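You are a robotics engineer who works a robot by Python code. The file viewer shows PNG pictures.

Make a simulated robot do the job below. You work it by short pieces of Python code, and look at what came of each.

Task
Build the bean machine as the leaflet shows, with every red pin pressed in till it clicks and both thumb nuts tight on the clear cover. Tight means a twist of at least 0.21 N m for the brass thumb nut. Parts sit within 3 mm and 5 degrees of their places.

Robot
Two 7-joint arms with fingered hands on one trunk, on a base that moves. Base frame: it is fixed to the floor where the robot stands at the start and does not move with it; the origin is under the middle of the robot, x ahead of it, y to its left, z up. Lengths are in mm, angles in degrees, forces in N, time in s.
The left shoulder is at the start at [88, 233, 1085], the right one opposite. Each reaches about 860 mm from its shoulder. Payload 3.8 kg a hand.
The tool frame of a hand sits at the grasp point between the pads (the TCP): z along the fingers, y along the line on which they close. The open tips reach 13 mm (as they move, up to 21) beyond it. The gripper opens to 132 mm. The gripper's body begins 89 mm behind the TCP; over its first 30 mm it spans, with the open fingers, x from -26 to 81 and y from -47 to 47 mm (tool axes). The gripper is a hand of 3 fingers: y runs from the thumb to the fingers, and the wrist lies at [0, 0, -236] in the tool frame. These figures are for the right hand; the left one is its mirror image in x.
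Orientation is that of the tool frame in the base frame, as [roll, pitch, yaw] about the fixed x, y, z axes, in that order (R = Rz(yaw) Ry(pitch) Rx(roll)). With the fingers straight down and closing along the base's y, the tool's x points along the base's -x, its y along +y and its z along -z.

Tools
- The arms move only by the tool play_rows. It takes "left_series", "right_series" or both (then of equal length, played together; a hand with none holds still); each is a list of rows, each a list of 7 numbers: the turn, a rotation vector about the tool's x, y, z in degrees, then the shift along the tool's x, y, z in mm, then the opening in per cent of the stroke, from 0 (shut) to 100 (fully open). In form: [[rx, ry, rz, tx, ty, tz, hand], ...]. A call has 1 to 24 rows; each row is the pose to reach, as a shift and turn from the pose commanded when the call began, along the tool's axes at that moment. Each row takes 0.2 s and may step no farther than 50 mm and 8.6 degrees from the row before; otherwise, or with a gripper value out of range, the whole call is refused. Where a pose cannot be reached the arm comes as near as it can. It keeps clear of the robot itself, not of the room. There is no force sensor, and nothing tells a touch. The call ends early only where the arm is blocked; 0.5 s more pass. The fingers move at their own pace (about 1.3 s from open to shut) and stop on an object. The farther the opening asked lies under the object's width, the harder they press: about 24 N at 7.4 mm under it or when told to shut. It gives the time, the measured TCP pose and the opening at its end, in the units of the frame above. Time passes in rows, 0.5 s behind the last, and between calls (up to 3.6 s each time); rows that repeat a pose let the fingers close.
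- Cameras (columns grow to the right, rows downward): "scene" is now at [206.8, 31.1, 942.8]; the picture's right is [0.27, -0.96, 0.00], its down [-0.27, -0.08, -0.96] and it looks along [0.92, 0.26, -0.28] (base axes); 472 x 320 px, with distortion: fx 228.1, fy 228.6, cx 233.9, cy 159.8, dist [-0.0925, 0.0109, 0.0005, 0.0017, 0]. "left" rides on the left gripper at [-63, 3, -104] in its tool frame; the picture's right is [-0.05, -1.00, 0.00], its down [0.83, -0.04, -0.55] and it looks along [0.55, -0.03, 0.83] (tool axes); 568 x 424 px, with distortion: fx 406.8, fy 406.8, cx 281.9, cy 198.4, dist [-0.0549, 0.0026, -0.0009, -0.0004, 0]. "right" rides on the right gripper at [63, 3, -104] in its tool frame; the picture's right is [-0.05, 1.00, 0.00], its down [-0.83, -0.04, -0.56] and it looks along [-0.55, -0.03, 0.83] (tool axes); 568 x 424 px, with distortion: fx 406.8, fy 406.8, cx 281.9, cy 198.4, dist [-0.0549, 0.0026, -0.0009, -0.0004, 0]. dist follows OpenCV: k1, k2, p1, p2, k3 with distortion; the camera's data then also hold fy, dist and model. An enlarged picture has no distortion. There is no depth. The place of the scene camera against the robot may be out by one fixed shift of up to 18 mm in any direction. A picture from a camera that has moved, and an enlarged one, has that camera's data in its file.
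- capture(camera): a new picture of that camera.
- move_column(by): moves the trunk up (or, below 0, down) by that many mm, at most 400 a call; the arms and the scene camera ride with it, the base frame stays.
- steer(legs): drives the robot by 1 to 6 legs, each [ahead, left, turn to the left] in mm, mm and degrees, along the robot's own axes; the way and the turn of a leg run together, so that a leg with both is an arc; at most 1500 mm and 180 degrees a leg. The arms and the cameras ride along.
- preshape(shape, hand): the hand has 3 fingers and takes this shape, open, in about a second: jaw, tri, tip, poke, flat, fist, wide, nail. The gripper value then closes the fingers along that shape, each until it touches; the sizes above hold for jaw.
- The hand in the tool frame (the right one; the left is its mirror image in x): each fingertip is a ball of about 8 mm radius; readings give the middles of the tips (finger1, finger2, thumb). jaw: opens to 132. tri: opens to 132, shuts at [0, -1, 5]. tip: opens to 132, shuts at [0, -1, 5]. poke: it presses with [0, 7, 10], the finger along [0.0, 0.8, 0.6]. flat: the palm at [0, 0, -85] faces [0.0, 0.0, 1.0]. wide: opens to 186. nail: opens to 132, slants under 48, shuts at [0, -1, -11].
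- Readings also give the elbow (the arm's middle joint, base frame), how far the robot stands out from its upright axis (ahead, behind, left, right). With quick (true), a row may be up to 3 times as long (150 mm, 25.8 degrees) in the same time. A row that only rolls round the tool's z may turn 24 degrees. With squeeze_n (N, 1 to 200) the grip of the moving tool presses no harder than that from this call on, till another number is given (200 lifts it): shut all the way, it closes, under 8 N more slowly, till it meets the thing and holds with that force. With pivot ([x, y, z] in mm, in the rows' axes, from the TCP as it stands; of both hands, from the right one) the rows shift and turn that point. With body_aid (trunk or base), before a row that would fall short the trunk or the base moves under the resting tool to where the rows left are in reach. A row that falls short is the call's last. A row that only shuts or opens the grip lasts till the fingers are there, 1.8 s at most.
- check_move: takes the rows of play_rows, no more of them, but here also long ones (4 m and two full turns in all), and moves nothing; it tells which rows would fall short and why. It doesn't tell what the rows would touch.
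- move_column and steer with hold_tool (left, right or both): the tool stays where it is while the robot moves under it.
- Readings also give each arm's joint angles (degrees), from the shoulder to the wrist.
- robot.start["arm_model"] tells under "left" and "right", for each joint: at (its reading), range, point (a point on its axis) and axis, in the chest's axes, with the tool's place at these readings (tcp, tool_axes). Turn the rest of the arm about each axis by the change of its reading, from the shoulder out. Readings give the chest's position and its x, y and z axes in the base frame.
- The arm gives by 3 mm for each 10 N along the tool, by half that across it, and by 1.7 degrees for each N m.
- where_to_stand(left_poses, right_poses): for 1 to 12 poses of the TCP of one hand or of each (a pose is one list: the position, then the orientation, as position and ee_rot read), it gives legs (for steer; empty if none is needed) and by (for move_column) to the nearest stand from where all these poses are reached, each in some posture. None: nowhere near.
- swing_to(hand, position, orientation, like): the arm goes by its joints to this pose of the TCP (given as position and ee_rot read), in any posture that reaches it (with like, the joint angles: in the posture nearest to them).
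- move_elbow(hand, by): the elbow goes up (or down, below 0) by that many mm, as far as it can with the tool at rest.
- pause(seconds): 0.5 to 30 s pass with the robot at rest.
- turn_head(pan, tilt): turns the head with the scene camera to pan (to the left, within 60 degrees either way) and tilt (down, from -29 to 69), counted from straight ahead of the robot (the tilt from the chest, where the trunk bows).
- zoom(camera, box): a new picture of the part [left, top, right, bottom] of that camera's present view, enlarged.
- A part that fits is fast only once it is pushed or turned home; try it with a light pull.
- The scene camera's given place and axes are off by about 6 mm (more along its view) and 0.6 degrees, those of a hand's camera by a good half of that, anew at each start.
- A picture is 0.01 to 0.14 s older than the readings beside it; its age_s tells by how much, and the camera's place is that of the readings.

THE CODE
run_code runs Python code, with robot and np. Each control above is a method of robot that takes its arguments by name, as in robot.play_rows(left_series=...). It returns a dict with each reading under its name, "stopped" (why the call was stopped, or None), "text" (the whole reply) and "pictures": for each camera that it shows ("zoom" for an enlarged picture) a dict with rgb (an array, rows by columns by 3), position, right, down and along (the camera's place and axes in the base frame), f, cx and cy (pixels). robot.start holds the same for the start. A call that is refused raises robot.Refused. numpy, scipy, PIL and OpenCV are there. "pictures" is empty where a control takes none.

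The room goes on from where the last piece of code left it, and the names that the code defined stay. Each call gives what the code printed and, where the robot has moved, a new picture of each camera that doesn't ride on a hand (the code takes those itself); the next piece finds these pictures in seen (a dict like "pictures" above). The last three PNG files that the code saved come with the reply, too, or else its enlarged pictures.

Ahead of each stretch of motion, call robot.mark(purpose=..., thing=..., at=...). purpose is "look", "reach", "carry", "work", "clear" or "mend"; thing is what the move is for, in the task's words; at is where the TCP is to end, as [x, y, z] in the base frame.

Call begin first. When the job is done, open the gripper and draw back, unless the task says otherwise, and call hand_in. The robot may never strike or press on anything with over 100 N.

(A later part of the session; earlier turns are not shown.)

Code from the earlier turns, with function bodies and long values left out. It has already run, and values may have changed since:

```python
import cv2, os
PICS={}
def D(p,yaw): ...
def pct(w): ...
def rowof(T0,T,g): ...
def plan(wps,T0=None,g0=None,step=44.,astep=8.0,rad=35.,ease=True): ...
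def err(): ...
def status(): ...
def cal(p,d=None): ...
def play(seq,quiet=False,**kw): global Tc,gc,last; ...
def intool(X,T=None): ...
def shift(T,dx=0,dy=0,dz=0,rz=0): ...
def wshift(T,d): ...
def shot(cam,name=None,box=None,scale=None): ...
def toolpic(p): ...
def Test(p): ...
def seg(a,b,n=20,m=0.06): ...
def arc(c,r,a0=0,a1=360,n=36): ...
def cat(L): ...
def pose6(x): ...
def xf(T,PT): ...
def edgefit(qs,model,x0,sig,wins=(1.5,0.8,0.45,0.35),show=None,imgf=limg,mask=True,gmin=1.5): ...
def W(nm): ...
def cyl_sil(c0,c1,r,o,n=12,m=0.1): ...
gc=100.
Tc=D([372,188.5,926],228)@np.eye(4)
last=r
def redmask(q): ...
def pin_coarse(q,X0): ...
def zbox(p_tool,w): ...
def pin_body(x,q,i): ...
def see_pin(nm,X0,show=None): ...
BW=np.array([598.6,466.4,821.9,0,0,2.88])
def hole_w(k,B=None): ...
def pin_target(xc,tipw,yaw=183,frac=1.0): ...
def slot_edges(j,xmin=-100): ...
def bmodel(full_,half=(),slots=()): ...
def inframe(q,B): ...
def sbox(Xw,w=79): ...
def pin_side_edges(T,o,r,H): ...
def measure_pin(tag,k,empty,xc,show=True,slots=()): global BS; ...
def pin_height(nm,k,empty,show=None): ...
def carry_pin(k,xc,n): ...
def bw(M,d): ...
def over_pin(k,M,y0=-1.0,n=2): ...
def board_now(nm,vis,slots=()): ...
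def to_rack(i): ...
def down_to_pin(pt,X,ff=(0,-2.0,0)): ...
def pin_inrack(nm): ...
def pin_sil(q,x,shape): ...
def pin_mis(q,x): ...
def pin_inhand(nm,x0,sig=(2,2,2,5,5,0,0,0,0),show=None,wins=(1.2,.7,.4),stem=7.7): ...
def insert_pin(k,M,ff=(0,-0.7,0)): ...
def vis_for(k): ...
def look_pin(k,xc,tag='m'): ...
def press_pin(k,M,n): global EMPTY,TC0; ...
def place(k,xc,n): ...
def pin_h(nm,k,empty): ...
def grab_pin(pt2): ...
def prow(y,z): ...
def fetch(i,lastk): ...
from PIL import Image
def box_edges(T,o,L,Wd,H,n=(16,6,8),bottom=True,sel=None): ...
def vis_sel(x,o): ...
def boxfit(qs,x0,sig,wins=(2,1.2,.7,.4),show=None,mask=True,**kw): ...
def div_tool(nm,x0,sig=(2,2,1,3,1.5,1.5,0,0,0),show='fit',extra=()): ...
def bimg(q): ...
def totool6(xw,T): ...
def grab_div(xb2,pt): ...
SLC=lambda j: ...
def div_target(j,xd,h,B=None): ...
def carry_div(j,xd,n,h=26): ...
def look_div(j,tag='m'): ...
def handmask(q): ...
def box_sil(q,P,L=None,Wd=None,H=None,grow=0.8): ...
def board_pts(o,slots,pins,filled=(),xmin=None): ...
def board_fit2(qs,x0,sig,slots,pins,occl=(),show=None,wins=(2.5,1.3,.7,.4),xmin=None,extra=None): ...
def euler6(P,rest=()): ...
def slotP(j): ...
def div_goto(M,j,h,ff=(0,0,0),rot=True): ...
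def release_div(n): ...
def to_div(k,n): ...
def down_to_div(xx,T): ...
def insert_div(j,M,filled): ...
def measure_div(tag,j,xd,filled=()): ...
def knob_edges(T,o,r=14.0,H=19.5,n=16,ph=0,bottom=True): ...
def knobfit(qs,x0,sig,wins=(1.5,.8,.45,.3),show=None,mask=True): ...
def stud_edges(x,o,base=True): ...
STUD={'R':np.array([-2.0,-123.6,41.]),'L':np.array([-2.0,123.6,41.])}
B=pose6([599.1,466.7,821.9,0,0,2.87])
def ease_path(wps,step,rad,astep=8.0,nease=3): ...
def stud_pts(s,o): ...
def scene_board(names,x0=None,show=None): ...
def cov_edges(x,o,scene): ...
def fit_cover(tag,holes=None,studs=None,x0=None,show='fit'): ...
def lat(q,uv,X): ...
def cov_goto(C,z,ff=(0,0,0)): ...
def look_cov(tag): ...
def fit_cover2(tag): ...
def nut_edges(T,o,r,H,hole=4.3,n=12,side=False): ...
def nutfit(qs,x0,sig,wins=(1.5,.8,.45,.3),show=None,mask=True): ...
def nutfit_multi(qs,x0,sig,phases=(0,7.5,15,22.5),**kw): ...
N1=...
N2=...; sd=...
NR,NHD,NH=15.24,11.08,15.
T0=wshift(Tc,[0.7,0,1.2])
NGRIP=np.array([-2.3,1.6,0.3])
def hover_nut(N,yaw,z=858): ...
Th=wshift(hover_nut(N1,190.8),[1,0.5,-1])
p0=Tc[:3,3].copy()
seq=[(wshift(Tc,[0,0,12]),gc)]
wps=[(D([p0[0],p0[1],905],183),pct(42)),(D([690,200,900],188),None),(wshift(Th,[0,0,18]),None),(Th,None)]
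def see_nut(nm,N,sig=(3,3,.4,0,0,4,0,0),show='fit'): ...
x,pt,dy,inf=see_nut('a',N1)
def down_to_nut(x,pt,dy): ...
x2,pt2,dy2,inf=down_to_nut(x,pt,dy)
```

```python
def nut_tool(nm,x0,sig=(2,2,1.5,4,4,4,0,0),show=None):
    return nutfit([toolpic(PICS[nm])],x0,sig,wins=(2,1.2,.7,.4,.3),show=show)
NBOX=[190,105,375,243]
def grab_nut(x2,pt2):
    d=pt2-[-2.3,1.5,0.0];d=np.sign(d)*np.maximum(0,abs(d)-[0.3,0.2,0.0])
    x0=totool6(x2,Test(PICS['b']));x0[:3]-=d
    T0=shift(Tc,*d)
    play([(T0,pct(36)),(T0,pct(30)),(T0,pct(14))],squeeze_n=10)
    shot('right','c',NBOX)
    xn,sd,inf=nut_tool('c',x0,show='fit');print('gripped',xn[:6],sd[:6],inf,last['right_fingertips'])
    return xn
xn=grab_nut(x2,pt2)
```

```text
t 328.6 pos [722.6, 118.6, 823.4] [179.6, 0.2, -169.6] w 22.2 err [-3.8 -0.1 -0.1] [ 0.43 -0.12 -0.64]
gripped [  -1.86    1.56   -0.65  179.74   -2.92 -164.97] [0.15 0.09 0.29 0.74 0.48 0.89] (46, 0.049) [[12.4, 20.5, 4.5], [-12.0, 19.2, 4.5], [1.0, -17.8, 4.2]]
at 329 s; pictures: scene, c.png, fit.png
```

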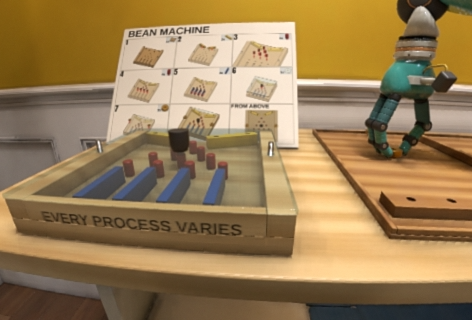

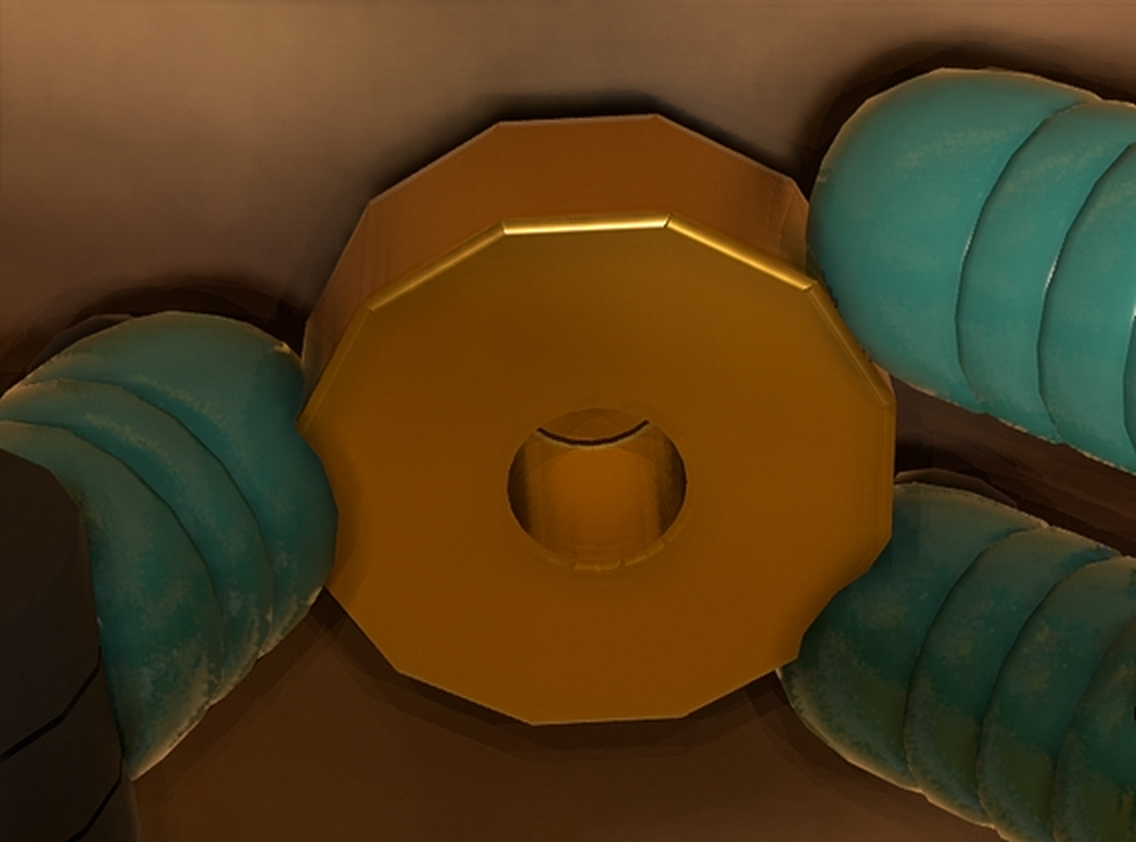

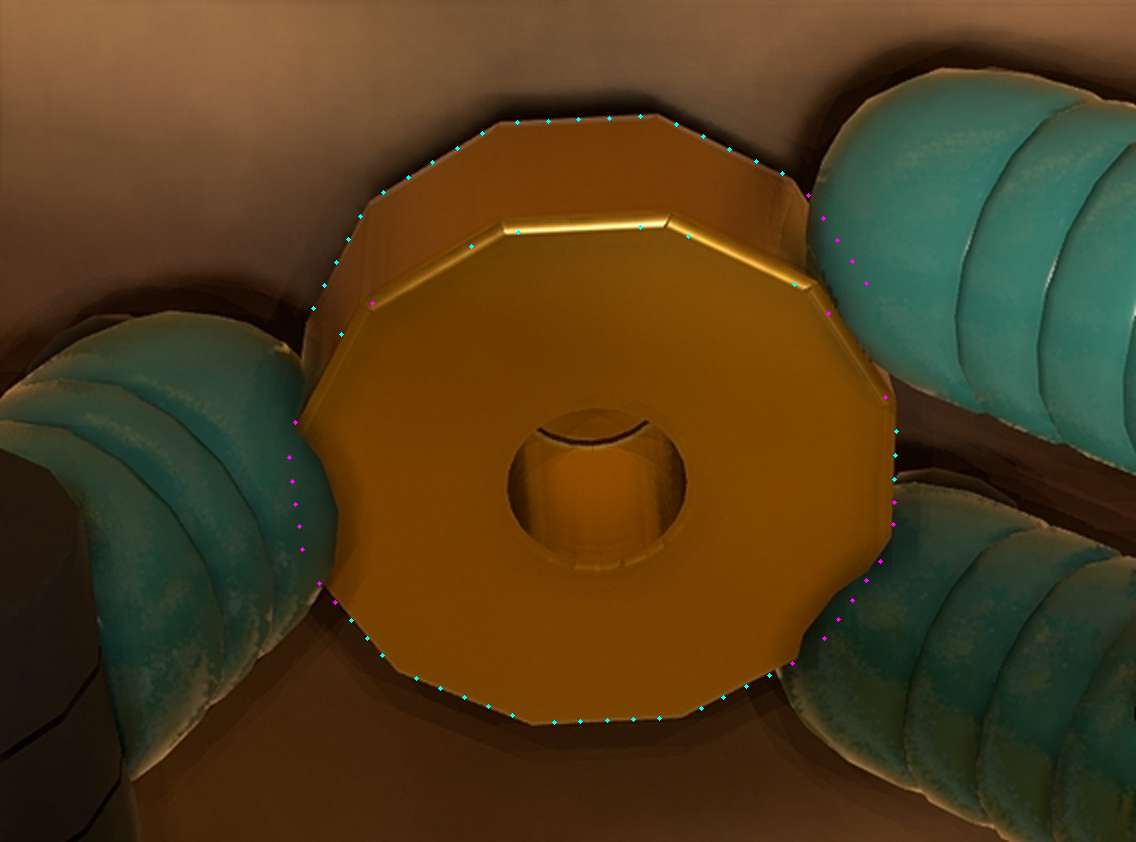

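```python
def nut_edges(T,o,r,H,hole=4.3,n=12,side=False):
    ol=T[:3,:3].T@(o-T[:3,3]);a=np.radians(np.arange(n+1)*360/n);V=np.c_[r*np.cos(a),r*np.sin(a),0*a];E=[]
    for i in range(n):
        m=(V[i]+V[i+1])/2;c=(ol-m)[:2]@m[:2]/np.linalg.norm((ol-m)[:2])/r
        if c>0.2: E.append(seg(V[i]-[0,0,H],V[i+1]-[0,0,H],5,.12))
        if c<0.0: E.append(seg(V[i]-[0,0,.3],V[i+1]-[0,0,.3],5,.15))
    if abs(ol[2])<0.6*np.linalg.norm(ol[:2]): E.append(cyl_sil((0,0,-1),(0,0,-H+1),r*0.985,ol,6,0.05))
    return xf(T,cat(E))
xn,sd,inf=nut_tool('c',np.r_[-2.3,1.5,0,179.6,0,-165,NR,NHD],sig=(2,2,1.5,1,1,4,0,0));print(xn,inf)
def carry_nut(s,xn,n,yaw=188,via=None,off=(0,0.3,2.5)):
    S=(B@np.r_[STUD[s],1])[:3]
    Th=D([0,0,0],yaw);Th[:3,3]=S+[0,0,8+NH]-Th[:3,:3]@xn[:3]-np.array(off)
    robot.mark(purpose='carry',thing='brass thumb nut %d'%n,at=(Th[:3,3]-[0,0,12]).round().tolist())
    T0=Tc.copy()
    seq=[(wshift(T0,[0,0,4]),gc),(wshift(T0,[0,0,16]),gc)]
    wps=[(wshift(T0,[-5,10,65]),None)]+(via or [])+[(wshift(Th,[5,-10,20]),None),(Th,None)]
    play(seq+plan(wps,T0=seq[-1][0],step=44,rad=35))
def look_nut(s,tag):
    shot('right',tag+'0');shot('right',tag+'1',[190,75,390,224]);shot('right',tag+'3',NBOX)
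    shot('scene',tag+'2',sbox((B@np.r_[STUD[s]+[0,0,5],1])[:3]))
carry_nut('R',xn,1);look_nut('R','m')
Image.fromarray(cv2.resize(PICS['m0']['rgb'],None,fx=2,fy=2,interpolation=cv2.INTER_CUBIC)).save('v.png')
```

```text
[  -1.81    1.63   -0.01  179.45    0.12 -164.7    15.24   11.08] (40, 0.007)
t 331.1 pos [600.3, 341.3, 884.7] [179.7, 0.0, -172.5] w 21.6 err [-1.4  0.3  1.3] [ 0.3   0.04 -0.5 ]
at 331 s; pictures: scene, m3.png, m2.png, v.png
```

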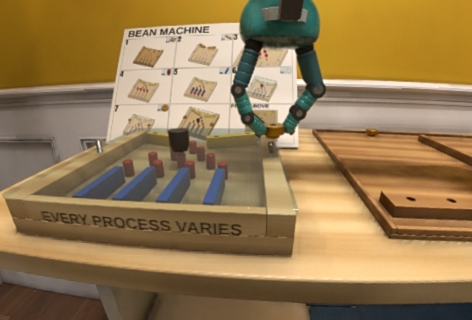

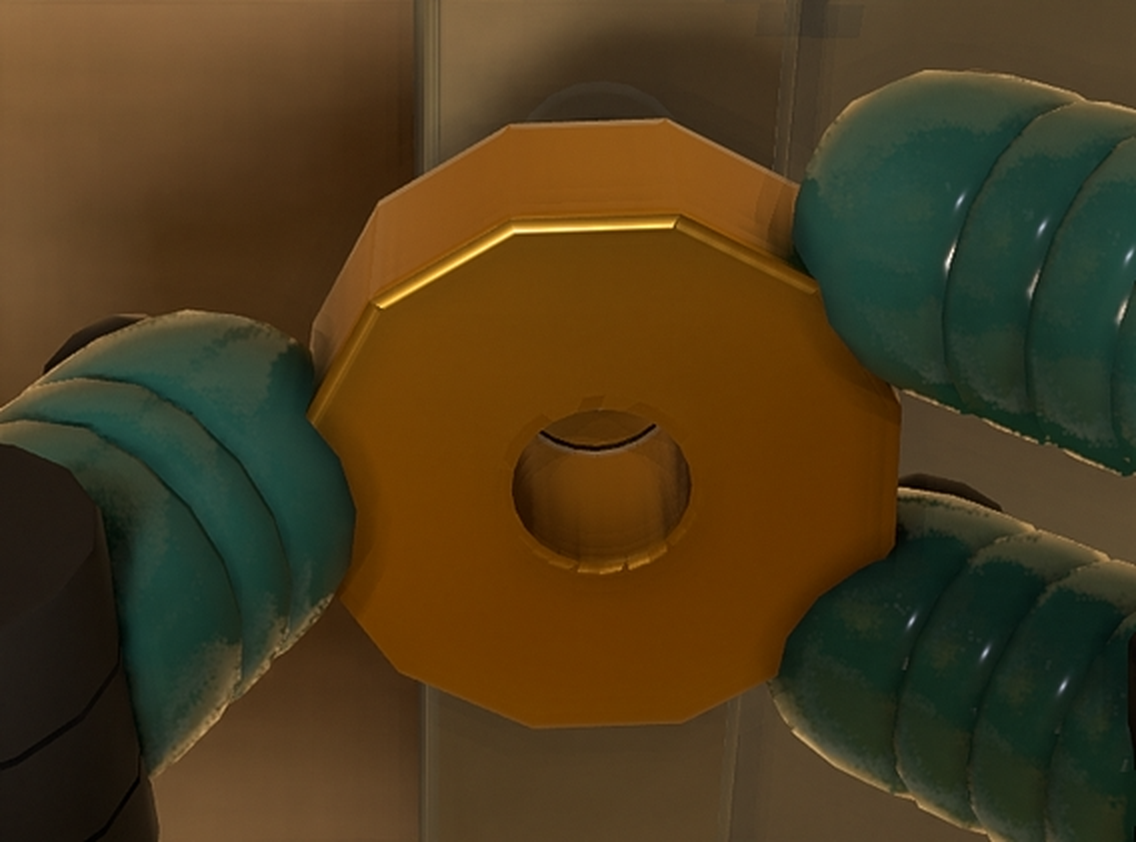

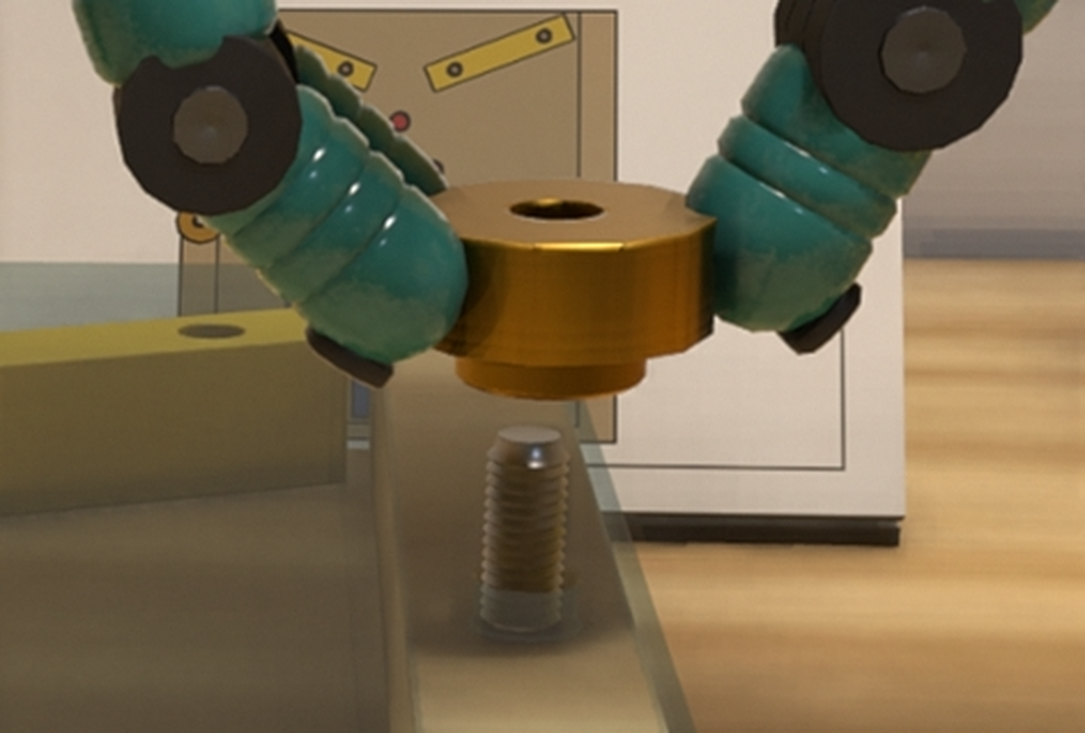

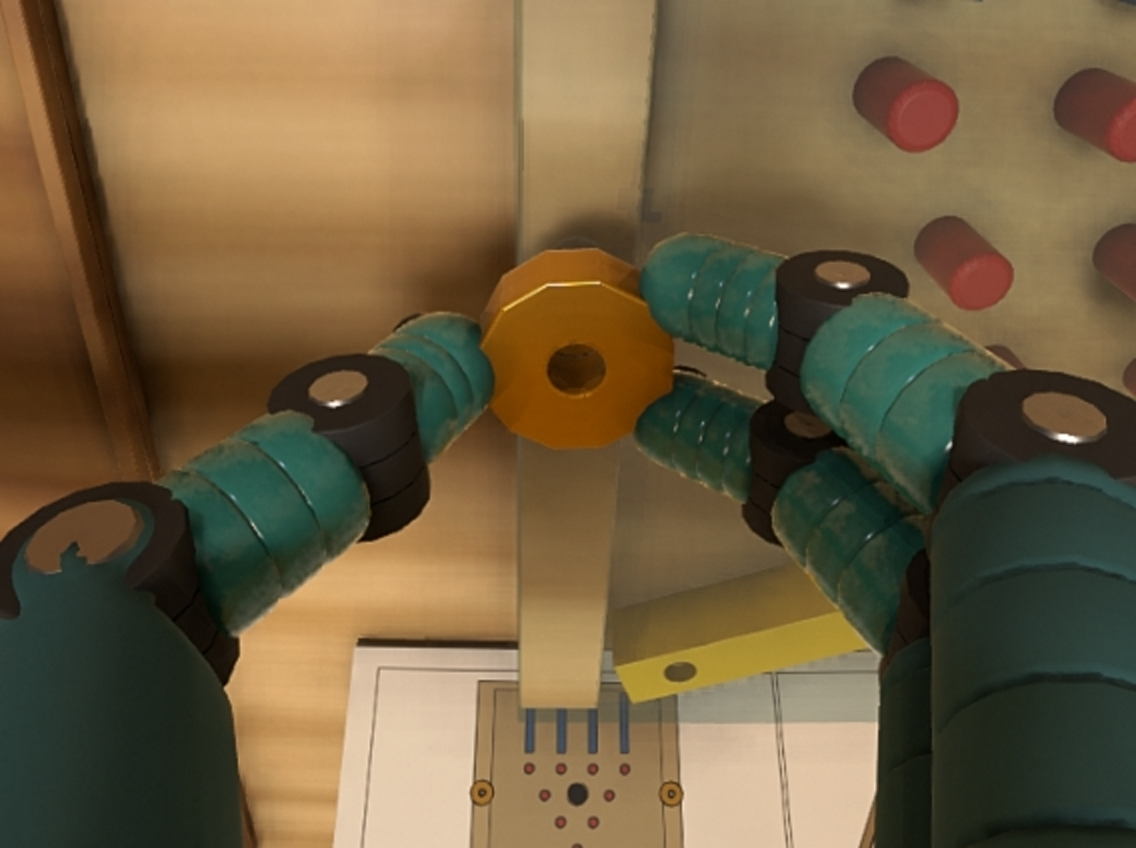

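```python
BS=np.array([599.93,466.88,822.5,-0.04,-0.14,2.88])
def stud_scene(nm,s,show=None,zlo=27,zhi=38.5):
    """scene picture in the board frame, shifted so that the stud fits"""
    q=inframe(cal(PICS[nm]),pose6(BS));S=STUD[s]
    v=S[:2]-q['position'][:2];v/=np.linalg.norm(v);u=np.r_[-v[1],v[0],0]
    im=q['rgb'].astype(float)
    def m(x,q,i):
        c=S+u*x[0]+[0,0,x[1]];ol=q['position']-c;a=np.degrees(np.arctan2(ol[1],ol[0]))
        return cat([cyl_sil((c[0],c[1],zlo),(c[0],c[1],zhi),3.85,q['position'],24,0.02),arc(c,3.0,a+120,a+240,10)])
    x,sd,inf=edgefit([q],m,[-0.3,-0.5],[.6,.6],wins=(.9,.6,.45),mask=False,show=show)
    return x,inf,u
SSH={}
def measure_nut(s,tag,xn,show='fit',upd=True):
    T=Test(PICS[tag+'0']);sg=np.sign(STUD[s][1])
    pins=['h3R','h3MR','h2R','h2M'] if s=='R' else ['h3L','h3ML','h2L','h2M']
    ex=cat([seg((-70,sg*112,22),(-25,sg*112,22),6)])
    xb,sd,inf=board_fit2([W(tag+'0')],BW+[.5,.4,.1,0,0,0],[2,2,.7,.1,.1,.1],[],pins,show='fitb' if show else None);Bh=pose6(xb)
    xn2,sd,infn=nut_tool(tag+'3',xn,sig=(1.5,1.5,1,1.5,1.5,4,0,0))
    Pb=np.linalg.inv(Bh)@T@pose6(xn2)
    if upd:
        x,infs,u=stud_scene(tag+'2',s);SSH[s]=u*x[0]+[0,0,x[1]];print('stud in scene',x,infs)
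    qs_=inframe(cal(PICS[tag+'2']),pose6(BS));qs_['position']=qs_['position']-SSH[s]
    xj,sd,infj=nutfit([inframe(W(tag+'3'),Bh),qs_],euler6(Pb,[NR,NHD]),[1,1,1,2,2,1,0,0],wins=(1.5,.8,.45,.3),show=show)
    Pj=pose6(xj);c=(Pj@[0,0,-NH,1])[:3]-STUD[s];ch=(Pb@[0,0,-NH,1])[:3]-STUD[s]
    print(tag,'board',xb,inf,'\n inhand',xn2[:6],infn,'\n collar hand',ch,'joint',c,'tilt',np.degrees(Pj[:2,2]),infj)
    return dict(Bh=Bh,Pj=Pj,c=c,ch=ch,xn=xn2,T=T)
M=measure_nut('R','m',xn)
```

```text
stud in scene [-0.15 -0.84] (51, 0.035)
m board [599.71 468.07 821.9   -0.03   0.03   2.81] (98, 0.049) 
 inhand [  -2.2     1.87    0.35  179.49   -0.15 -163.76] (39, 0.012) 
 collar hand [-1.5  -1.16  6.07] joint [-2.18 -1.16  6.74] tilt [2.73 0.04] (59, 0.041)
at 331 s; pictures: fitb.png, fit.png
```

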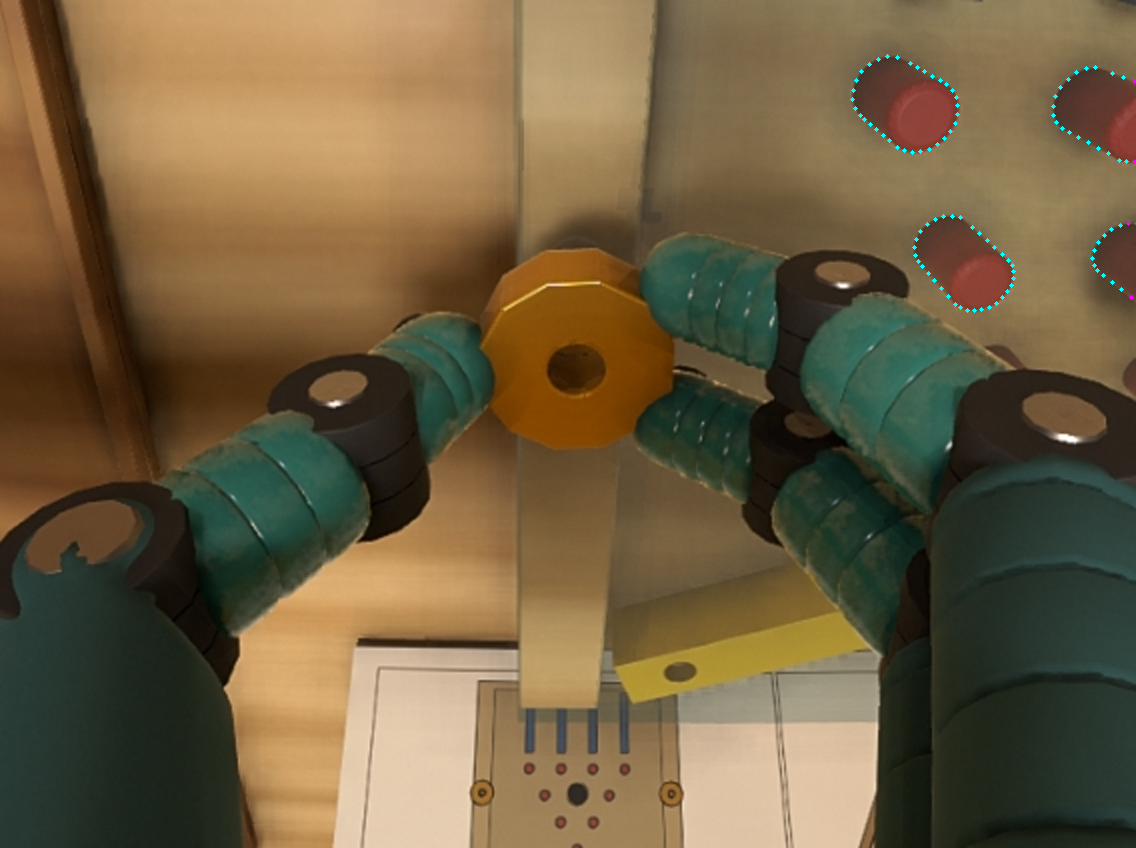

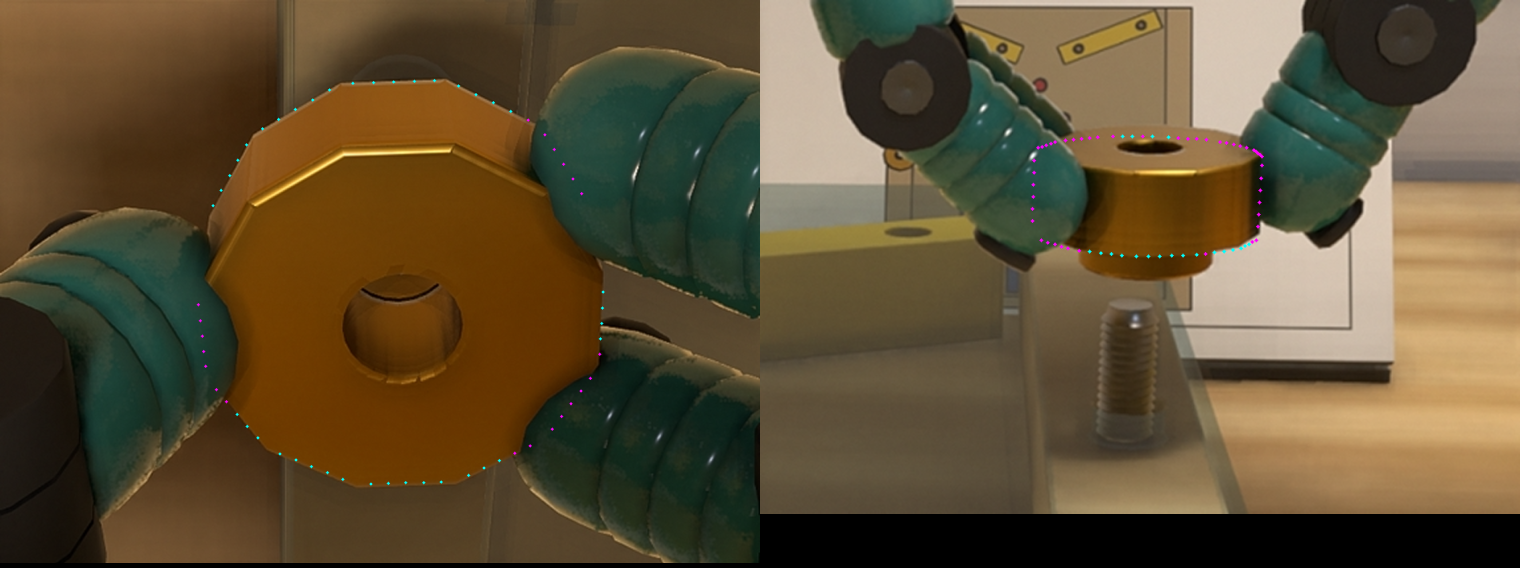

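```python
def measure_nut(s,tag,xn,show='fit'):
    T=Test(PICS[tag+'0'])
    pins=['h3R','h3MR','h2R','h2M'] if s=='R' else ['h3L','h3ML','h2L','h2M']
    xb,sd,inf=board_fit2([W(tag+'0')],BW+[.5,.4,.1,0,0,0],[2,2,.7,.1,.1,.1],[],pins);Bh=pose6(xb)
    xn2,sd,infn=nut_tool(tag+'3',xn,sig=(1.5,1.5,1,1.5,1.5,4,0,0))
    Pb=np.linalg.inv(Bh)@T@pose6(xn2)
    qs_=inframe(cal(PICS[tag+'2']),pose6(BS))
    x0=euler6(Pb,[NR,NHD])
    xs,sd,infs=nutfit([qs_],x0,[.1,1.5,1.5,1,.3,.1,0,0],wins=(1.5,.8,.45,.3),show=show)
    ch=(Pb@[0,0,-NH,1])[:3]-STUD[s];cs=(pose6(xs)@[0,0,-NH,1])[:3]-STUD[s]
    print(tag,'board',xb,inf,'\n inhand',xn2[:6],infn,'\n collar hand',ch,'tilt',np.degrees(Pb[:2,2]),'scene',cs,np.degrees(pose6(xs)[:2,2]),infs)
    return dict(Bh=Bh,Pb=Pb,ch=ch,cs=cs,xn=xn2,T=T)
T1=wshift(Tc,bw(M,[1.4,1.6,-4.0]))
play([(T1,gc)])
look_nut('R','m');M=measure_nut('R','m',M['xn'])
```

```text
t 331.8 pos [601.4, 342.6, 881.4] [179.3, -0.2, -172.4] w 21.6 err [-1.6 -0.1  2. ] [ 0.67  0.29 -0.4 ]
m board [598.9  467.   821.57  -0.02   0.04   2.84] (97, 0.046) 
 inhand [  -2.21    1.86    0.35  179.56   -0.23 -163.76] (39, 0.013) 
 collar hand [-0.03  0.39  3.21] tilt [ 0.45 -0.33] scene [0.06 0.12 3.7 ] [ 0.11 -0.09] (27, 0.095)
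at 332 s; pictures: scene, m3.png, m2.png, fit.png
```

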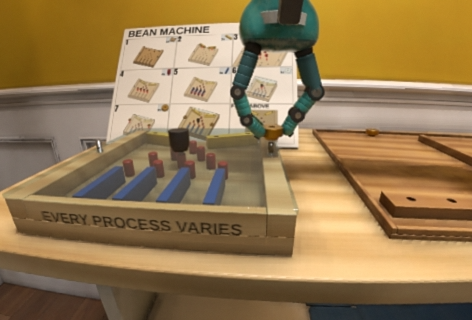

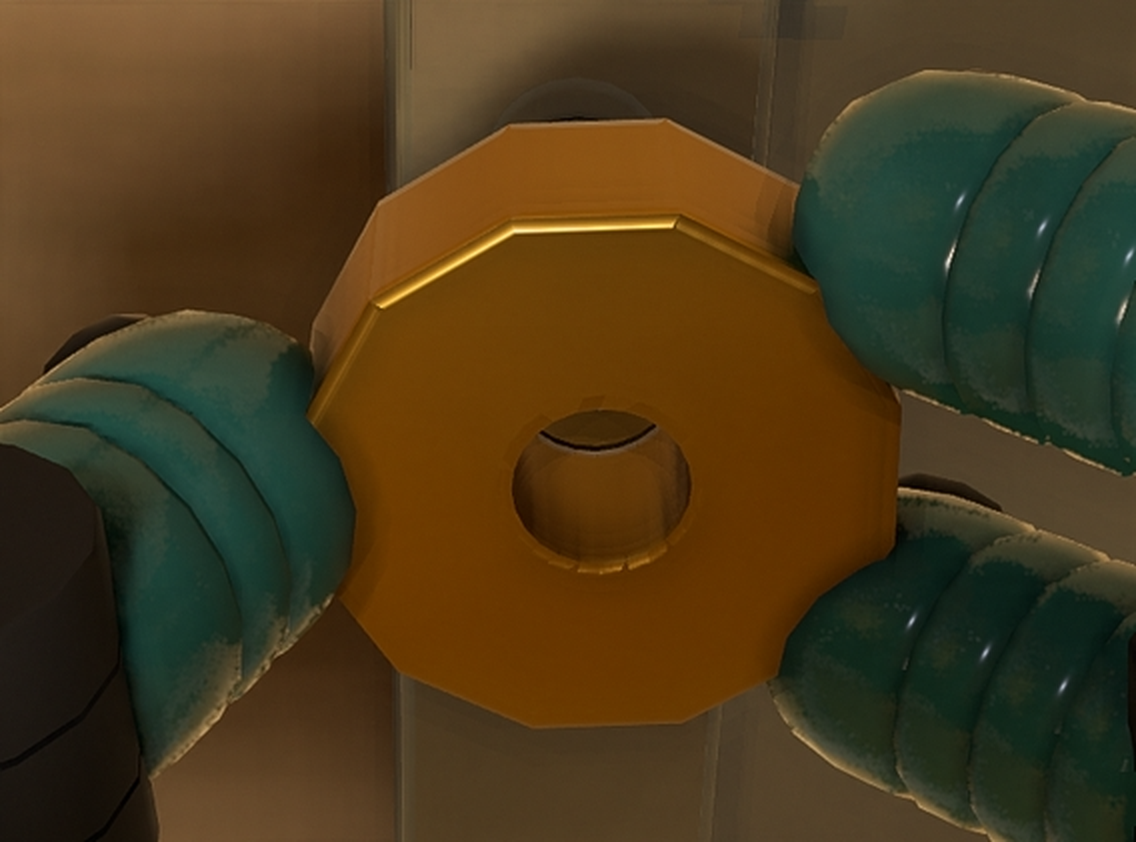

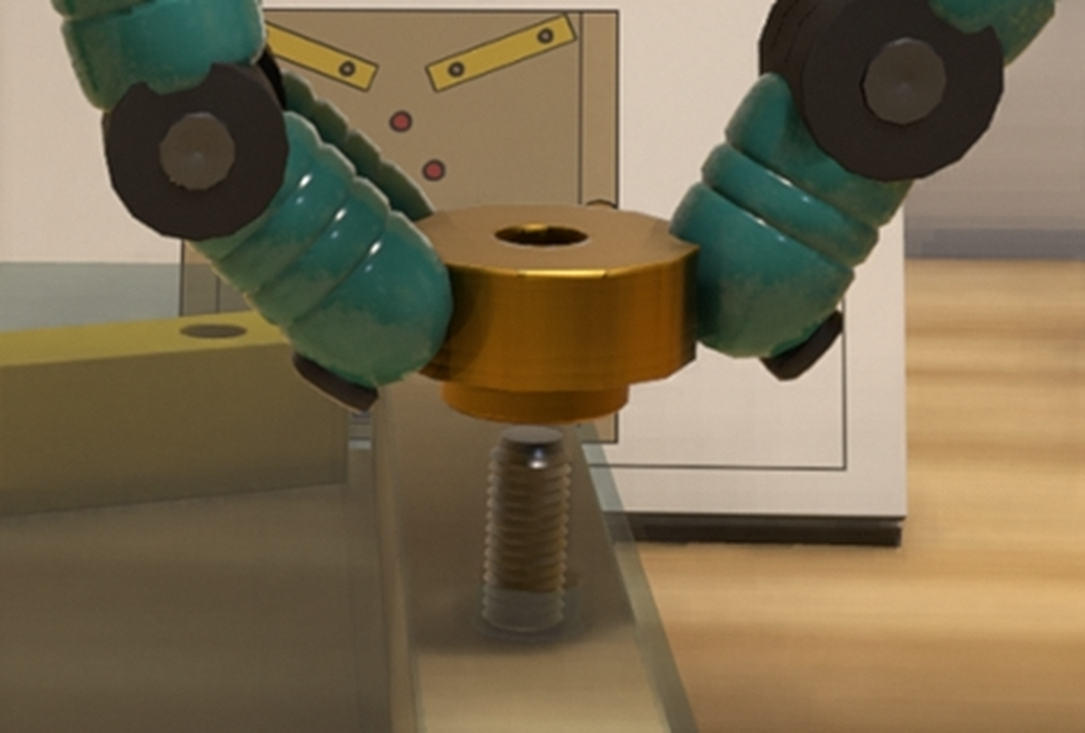

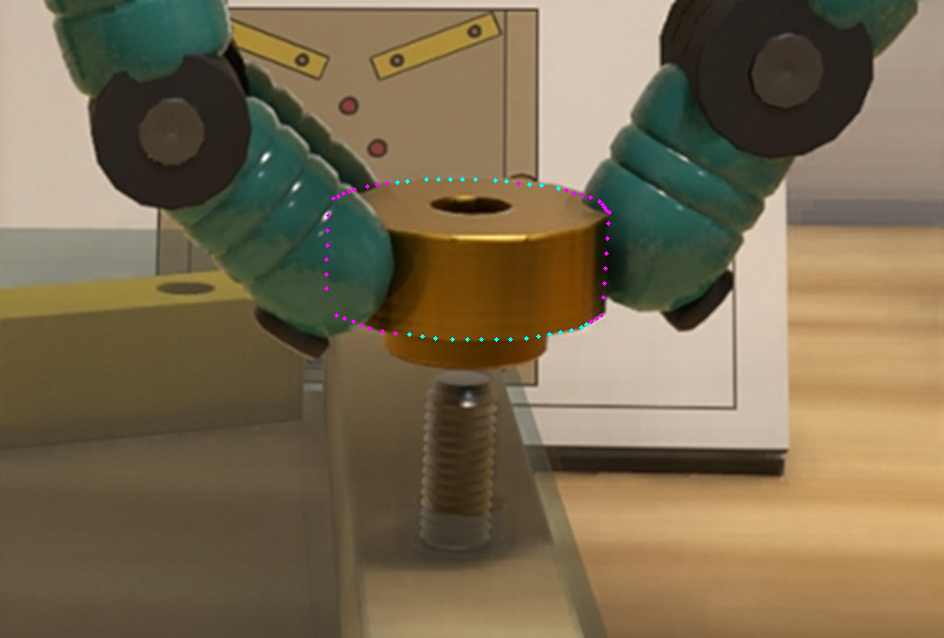

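```python
import inspect
SR=(B@np.r_[STUD['R'],1])[:3]; SL=(B@np.r_[STUD['L'],1])[:3]
print(SR,SL, sbox(SR))
a=shot('scene','a.png',sbox(SR+np.array([0,0,3]),60))
b=shot('right','b.png')
c=shot('right','c.png',NBOX)
print(type(a), NBOX, NGRIP)
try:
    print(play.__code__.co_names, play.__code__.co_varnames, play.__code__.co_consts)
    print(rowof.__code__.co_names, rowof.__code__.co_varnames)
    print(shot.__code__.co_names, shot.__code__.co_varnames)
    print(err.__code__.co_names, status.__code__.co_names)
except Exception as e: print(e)
print(err())
```

```text
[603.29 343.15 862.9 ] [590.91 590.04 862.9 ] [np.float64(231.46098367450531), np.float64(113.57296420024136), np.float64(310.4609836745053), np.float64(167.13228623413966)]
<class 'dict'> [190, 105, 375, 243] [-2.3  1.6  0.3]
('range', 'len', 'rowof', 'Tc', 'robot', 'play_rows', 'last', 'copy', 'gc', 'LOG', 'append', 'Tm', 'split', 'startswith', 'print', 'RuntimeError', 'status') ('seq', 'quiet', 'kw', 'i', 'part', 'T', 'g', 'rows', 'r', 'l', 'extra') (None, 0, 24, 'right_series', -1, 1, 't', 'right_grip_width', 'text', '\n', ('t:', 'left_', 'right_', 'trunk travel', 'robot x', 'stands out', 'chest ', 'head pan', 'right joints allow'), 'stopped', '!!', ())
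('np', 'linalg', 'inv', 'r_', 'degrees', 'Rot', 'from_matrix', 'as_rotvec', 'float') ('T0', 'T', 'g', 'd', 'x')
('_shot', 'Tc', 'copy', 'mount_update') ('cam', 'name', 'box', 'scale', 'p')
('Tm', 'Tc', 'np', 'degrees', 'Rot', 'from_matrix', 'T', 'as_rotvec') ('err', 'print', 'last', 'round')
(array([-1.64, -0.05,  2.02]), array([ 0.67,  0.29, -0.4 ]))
at 332 s; pictures: a.png.png, b.png.png, c.png.png
```

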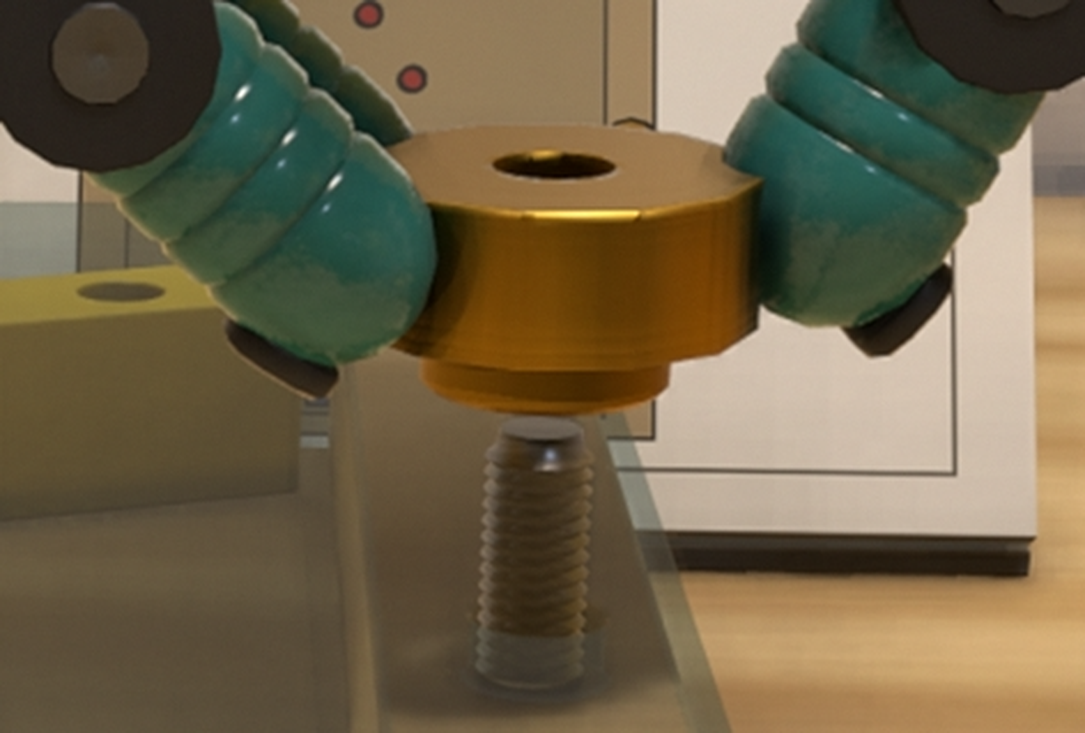

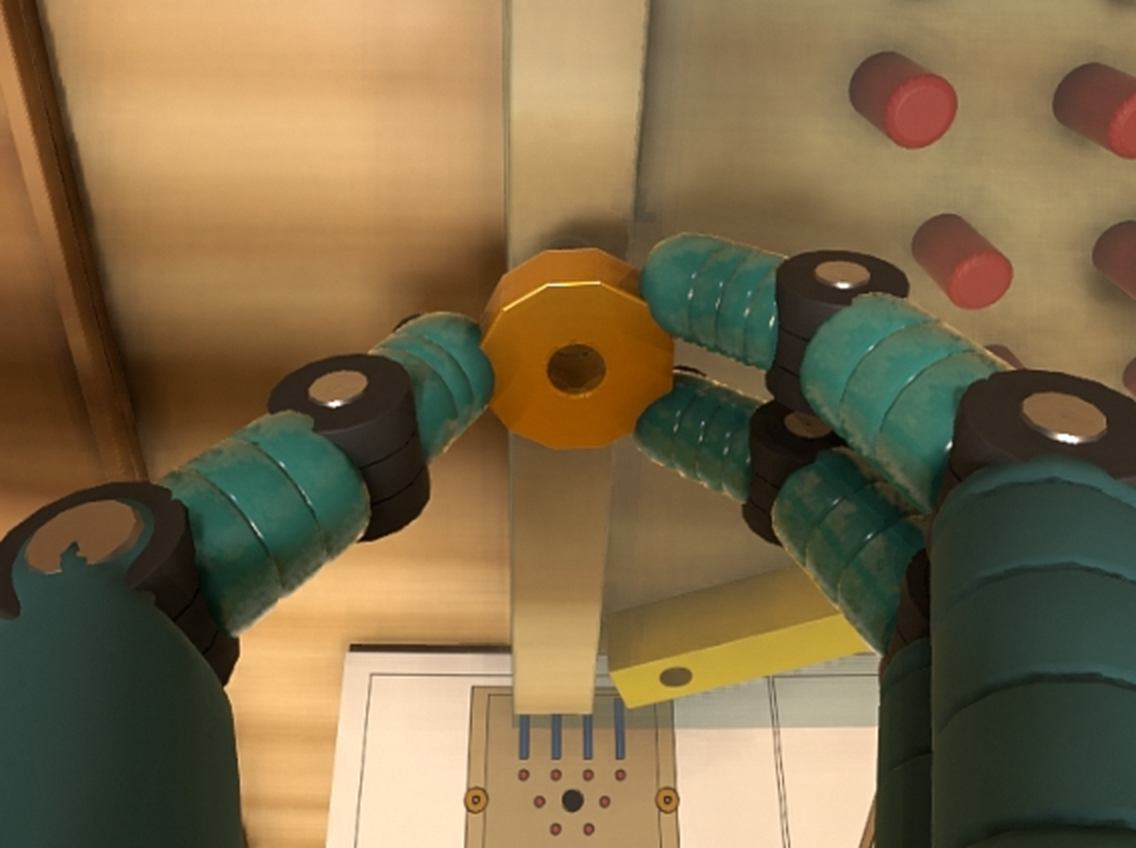

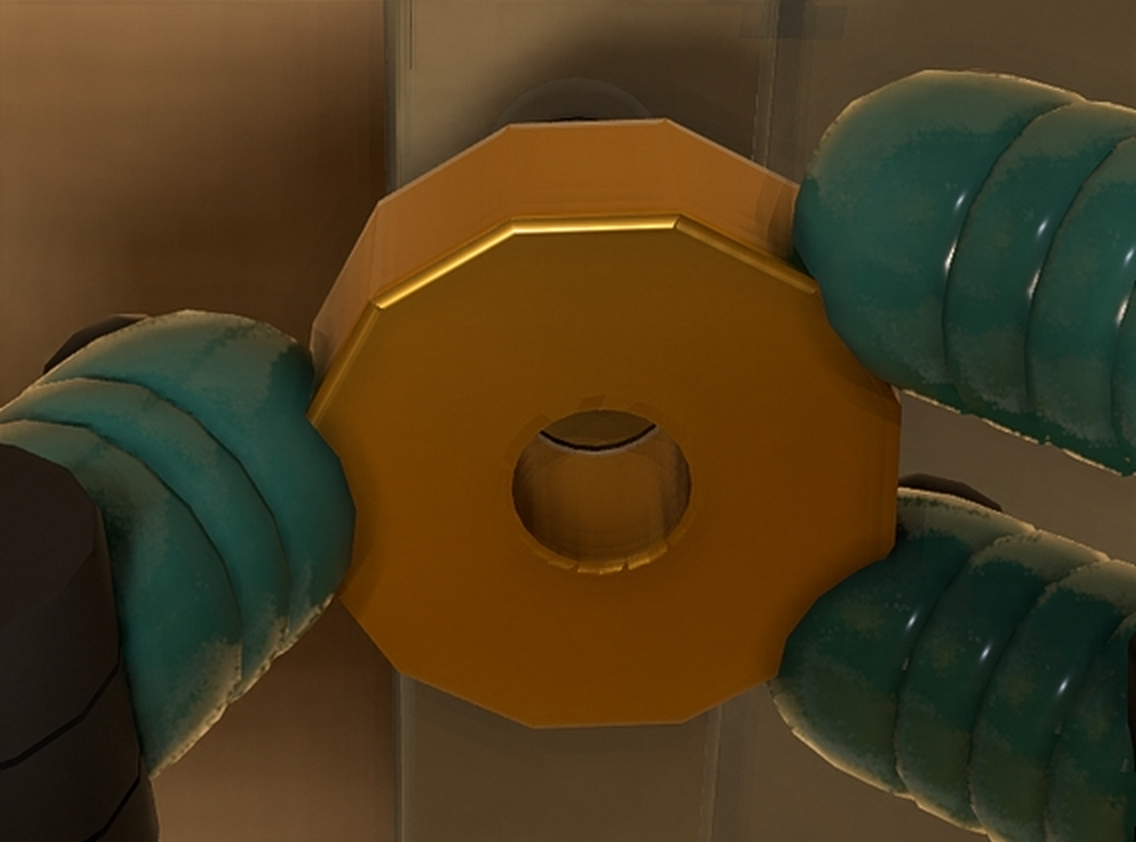

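```python
robot.mark(purpose='carry', thing='brass thumb nut 1', at=[603,343,873])
T0=Tc.copy()
play([(wshift(T0,[0,0,-d]),gc) for d in (2,4,5.3,6)])
print(err())
a=shot('scene','a',sbox(SR+np.array([0,0,0]),60))
c=shot('right','c',NBOX)
```

```text
t 332.8 pos [601.7, 341.7, 876.8] [179.4, -0.2, -172.4] w 21.6 err [-1.3 -1.   3.4] [ 0.57  0.28 -0.4 ]
(array([-1.34, -0.95,  3.42]), array([ 0.57,  0.28, -0.4 ]))
at 333 s; pictures: scene, a.png, c.png
```

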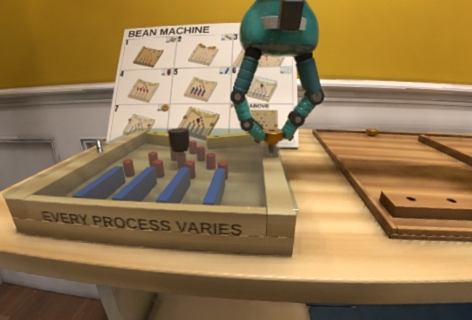

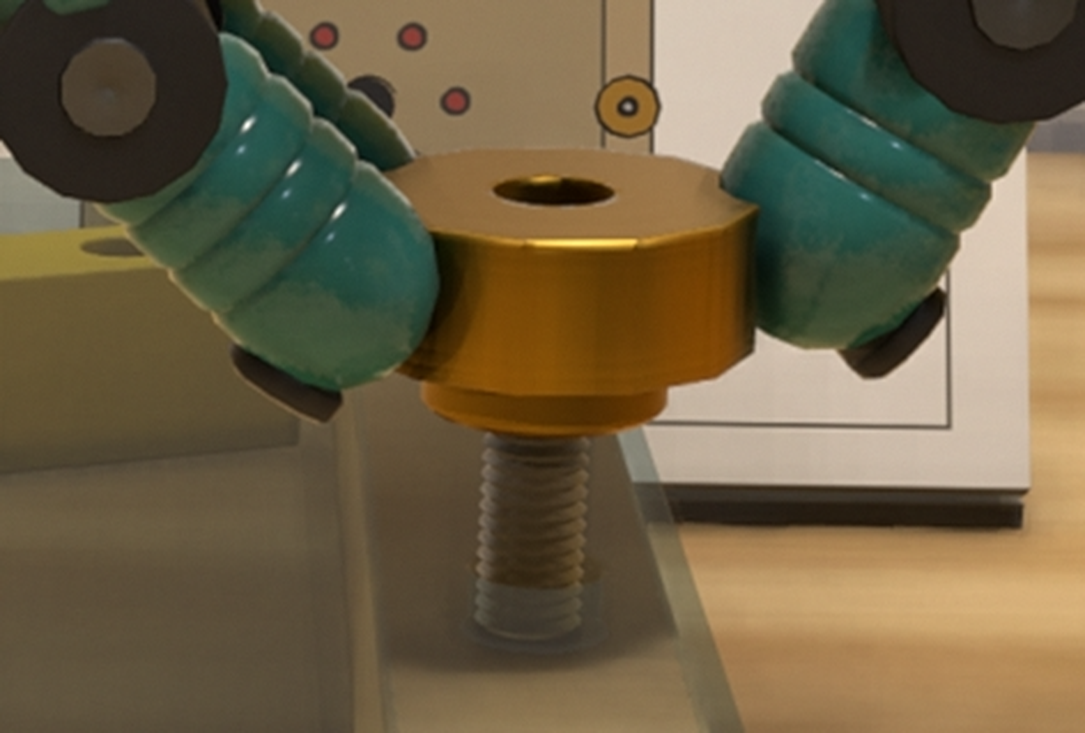

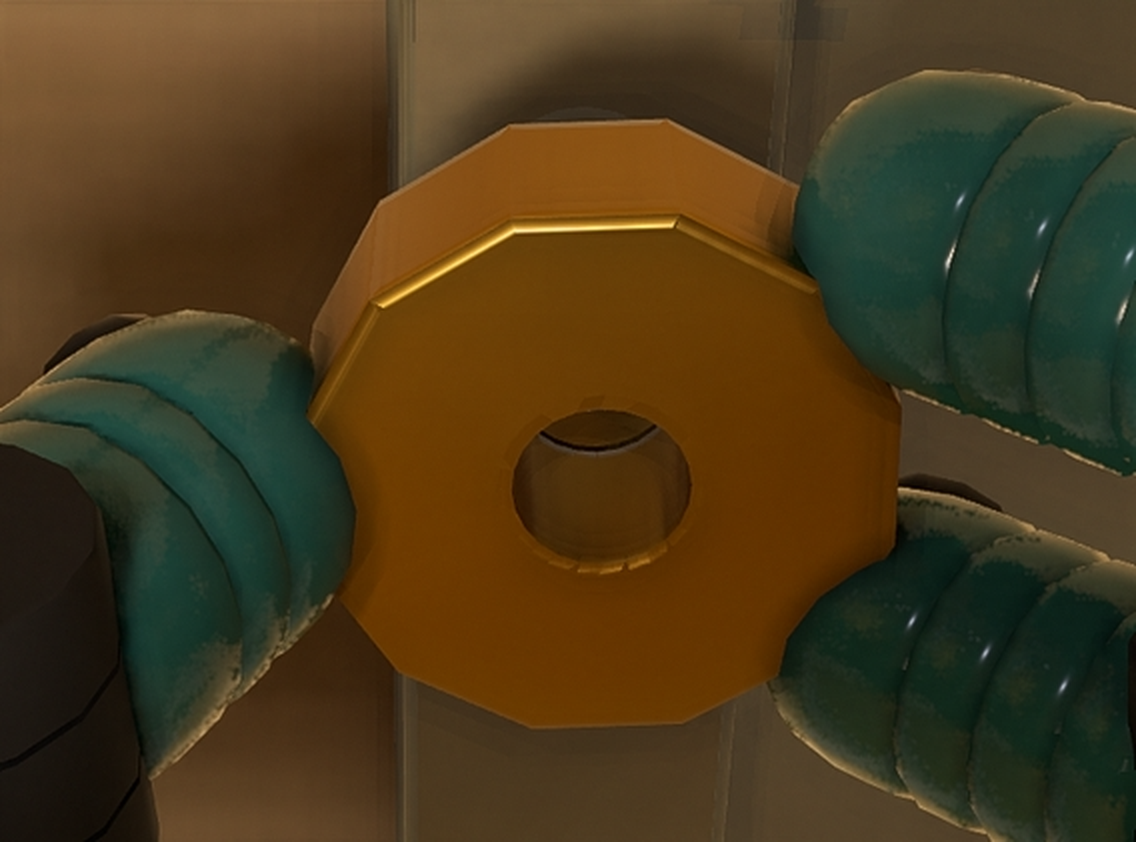

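```python
T0=Tc.copy()
play([(wshift(T0,[0,0.4,-d]),gc) for d in (1.5,2.5)])
print(err())
a=shot('scene','a',sbox(SR+np.array([0,0,0]),60))
c=shot('right','c',NBOX)
```

```text
t 333.5 pos [601.7, 343.1, 872.8] [179.4, -0.2, -172.4] w 21.4 err [-1.3  0.   1.9] [ 0.57  0.28 -0.4 ]
(array([-1.34,  0.05,  1.92]), array([ 0.57,  0.28, -0.4 ]))
at 334 s; pictures: scene, a.png, c.png
```

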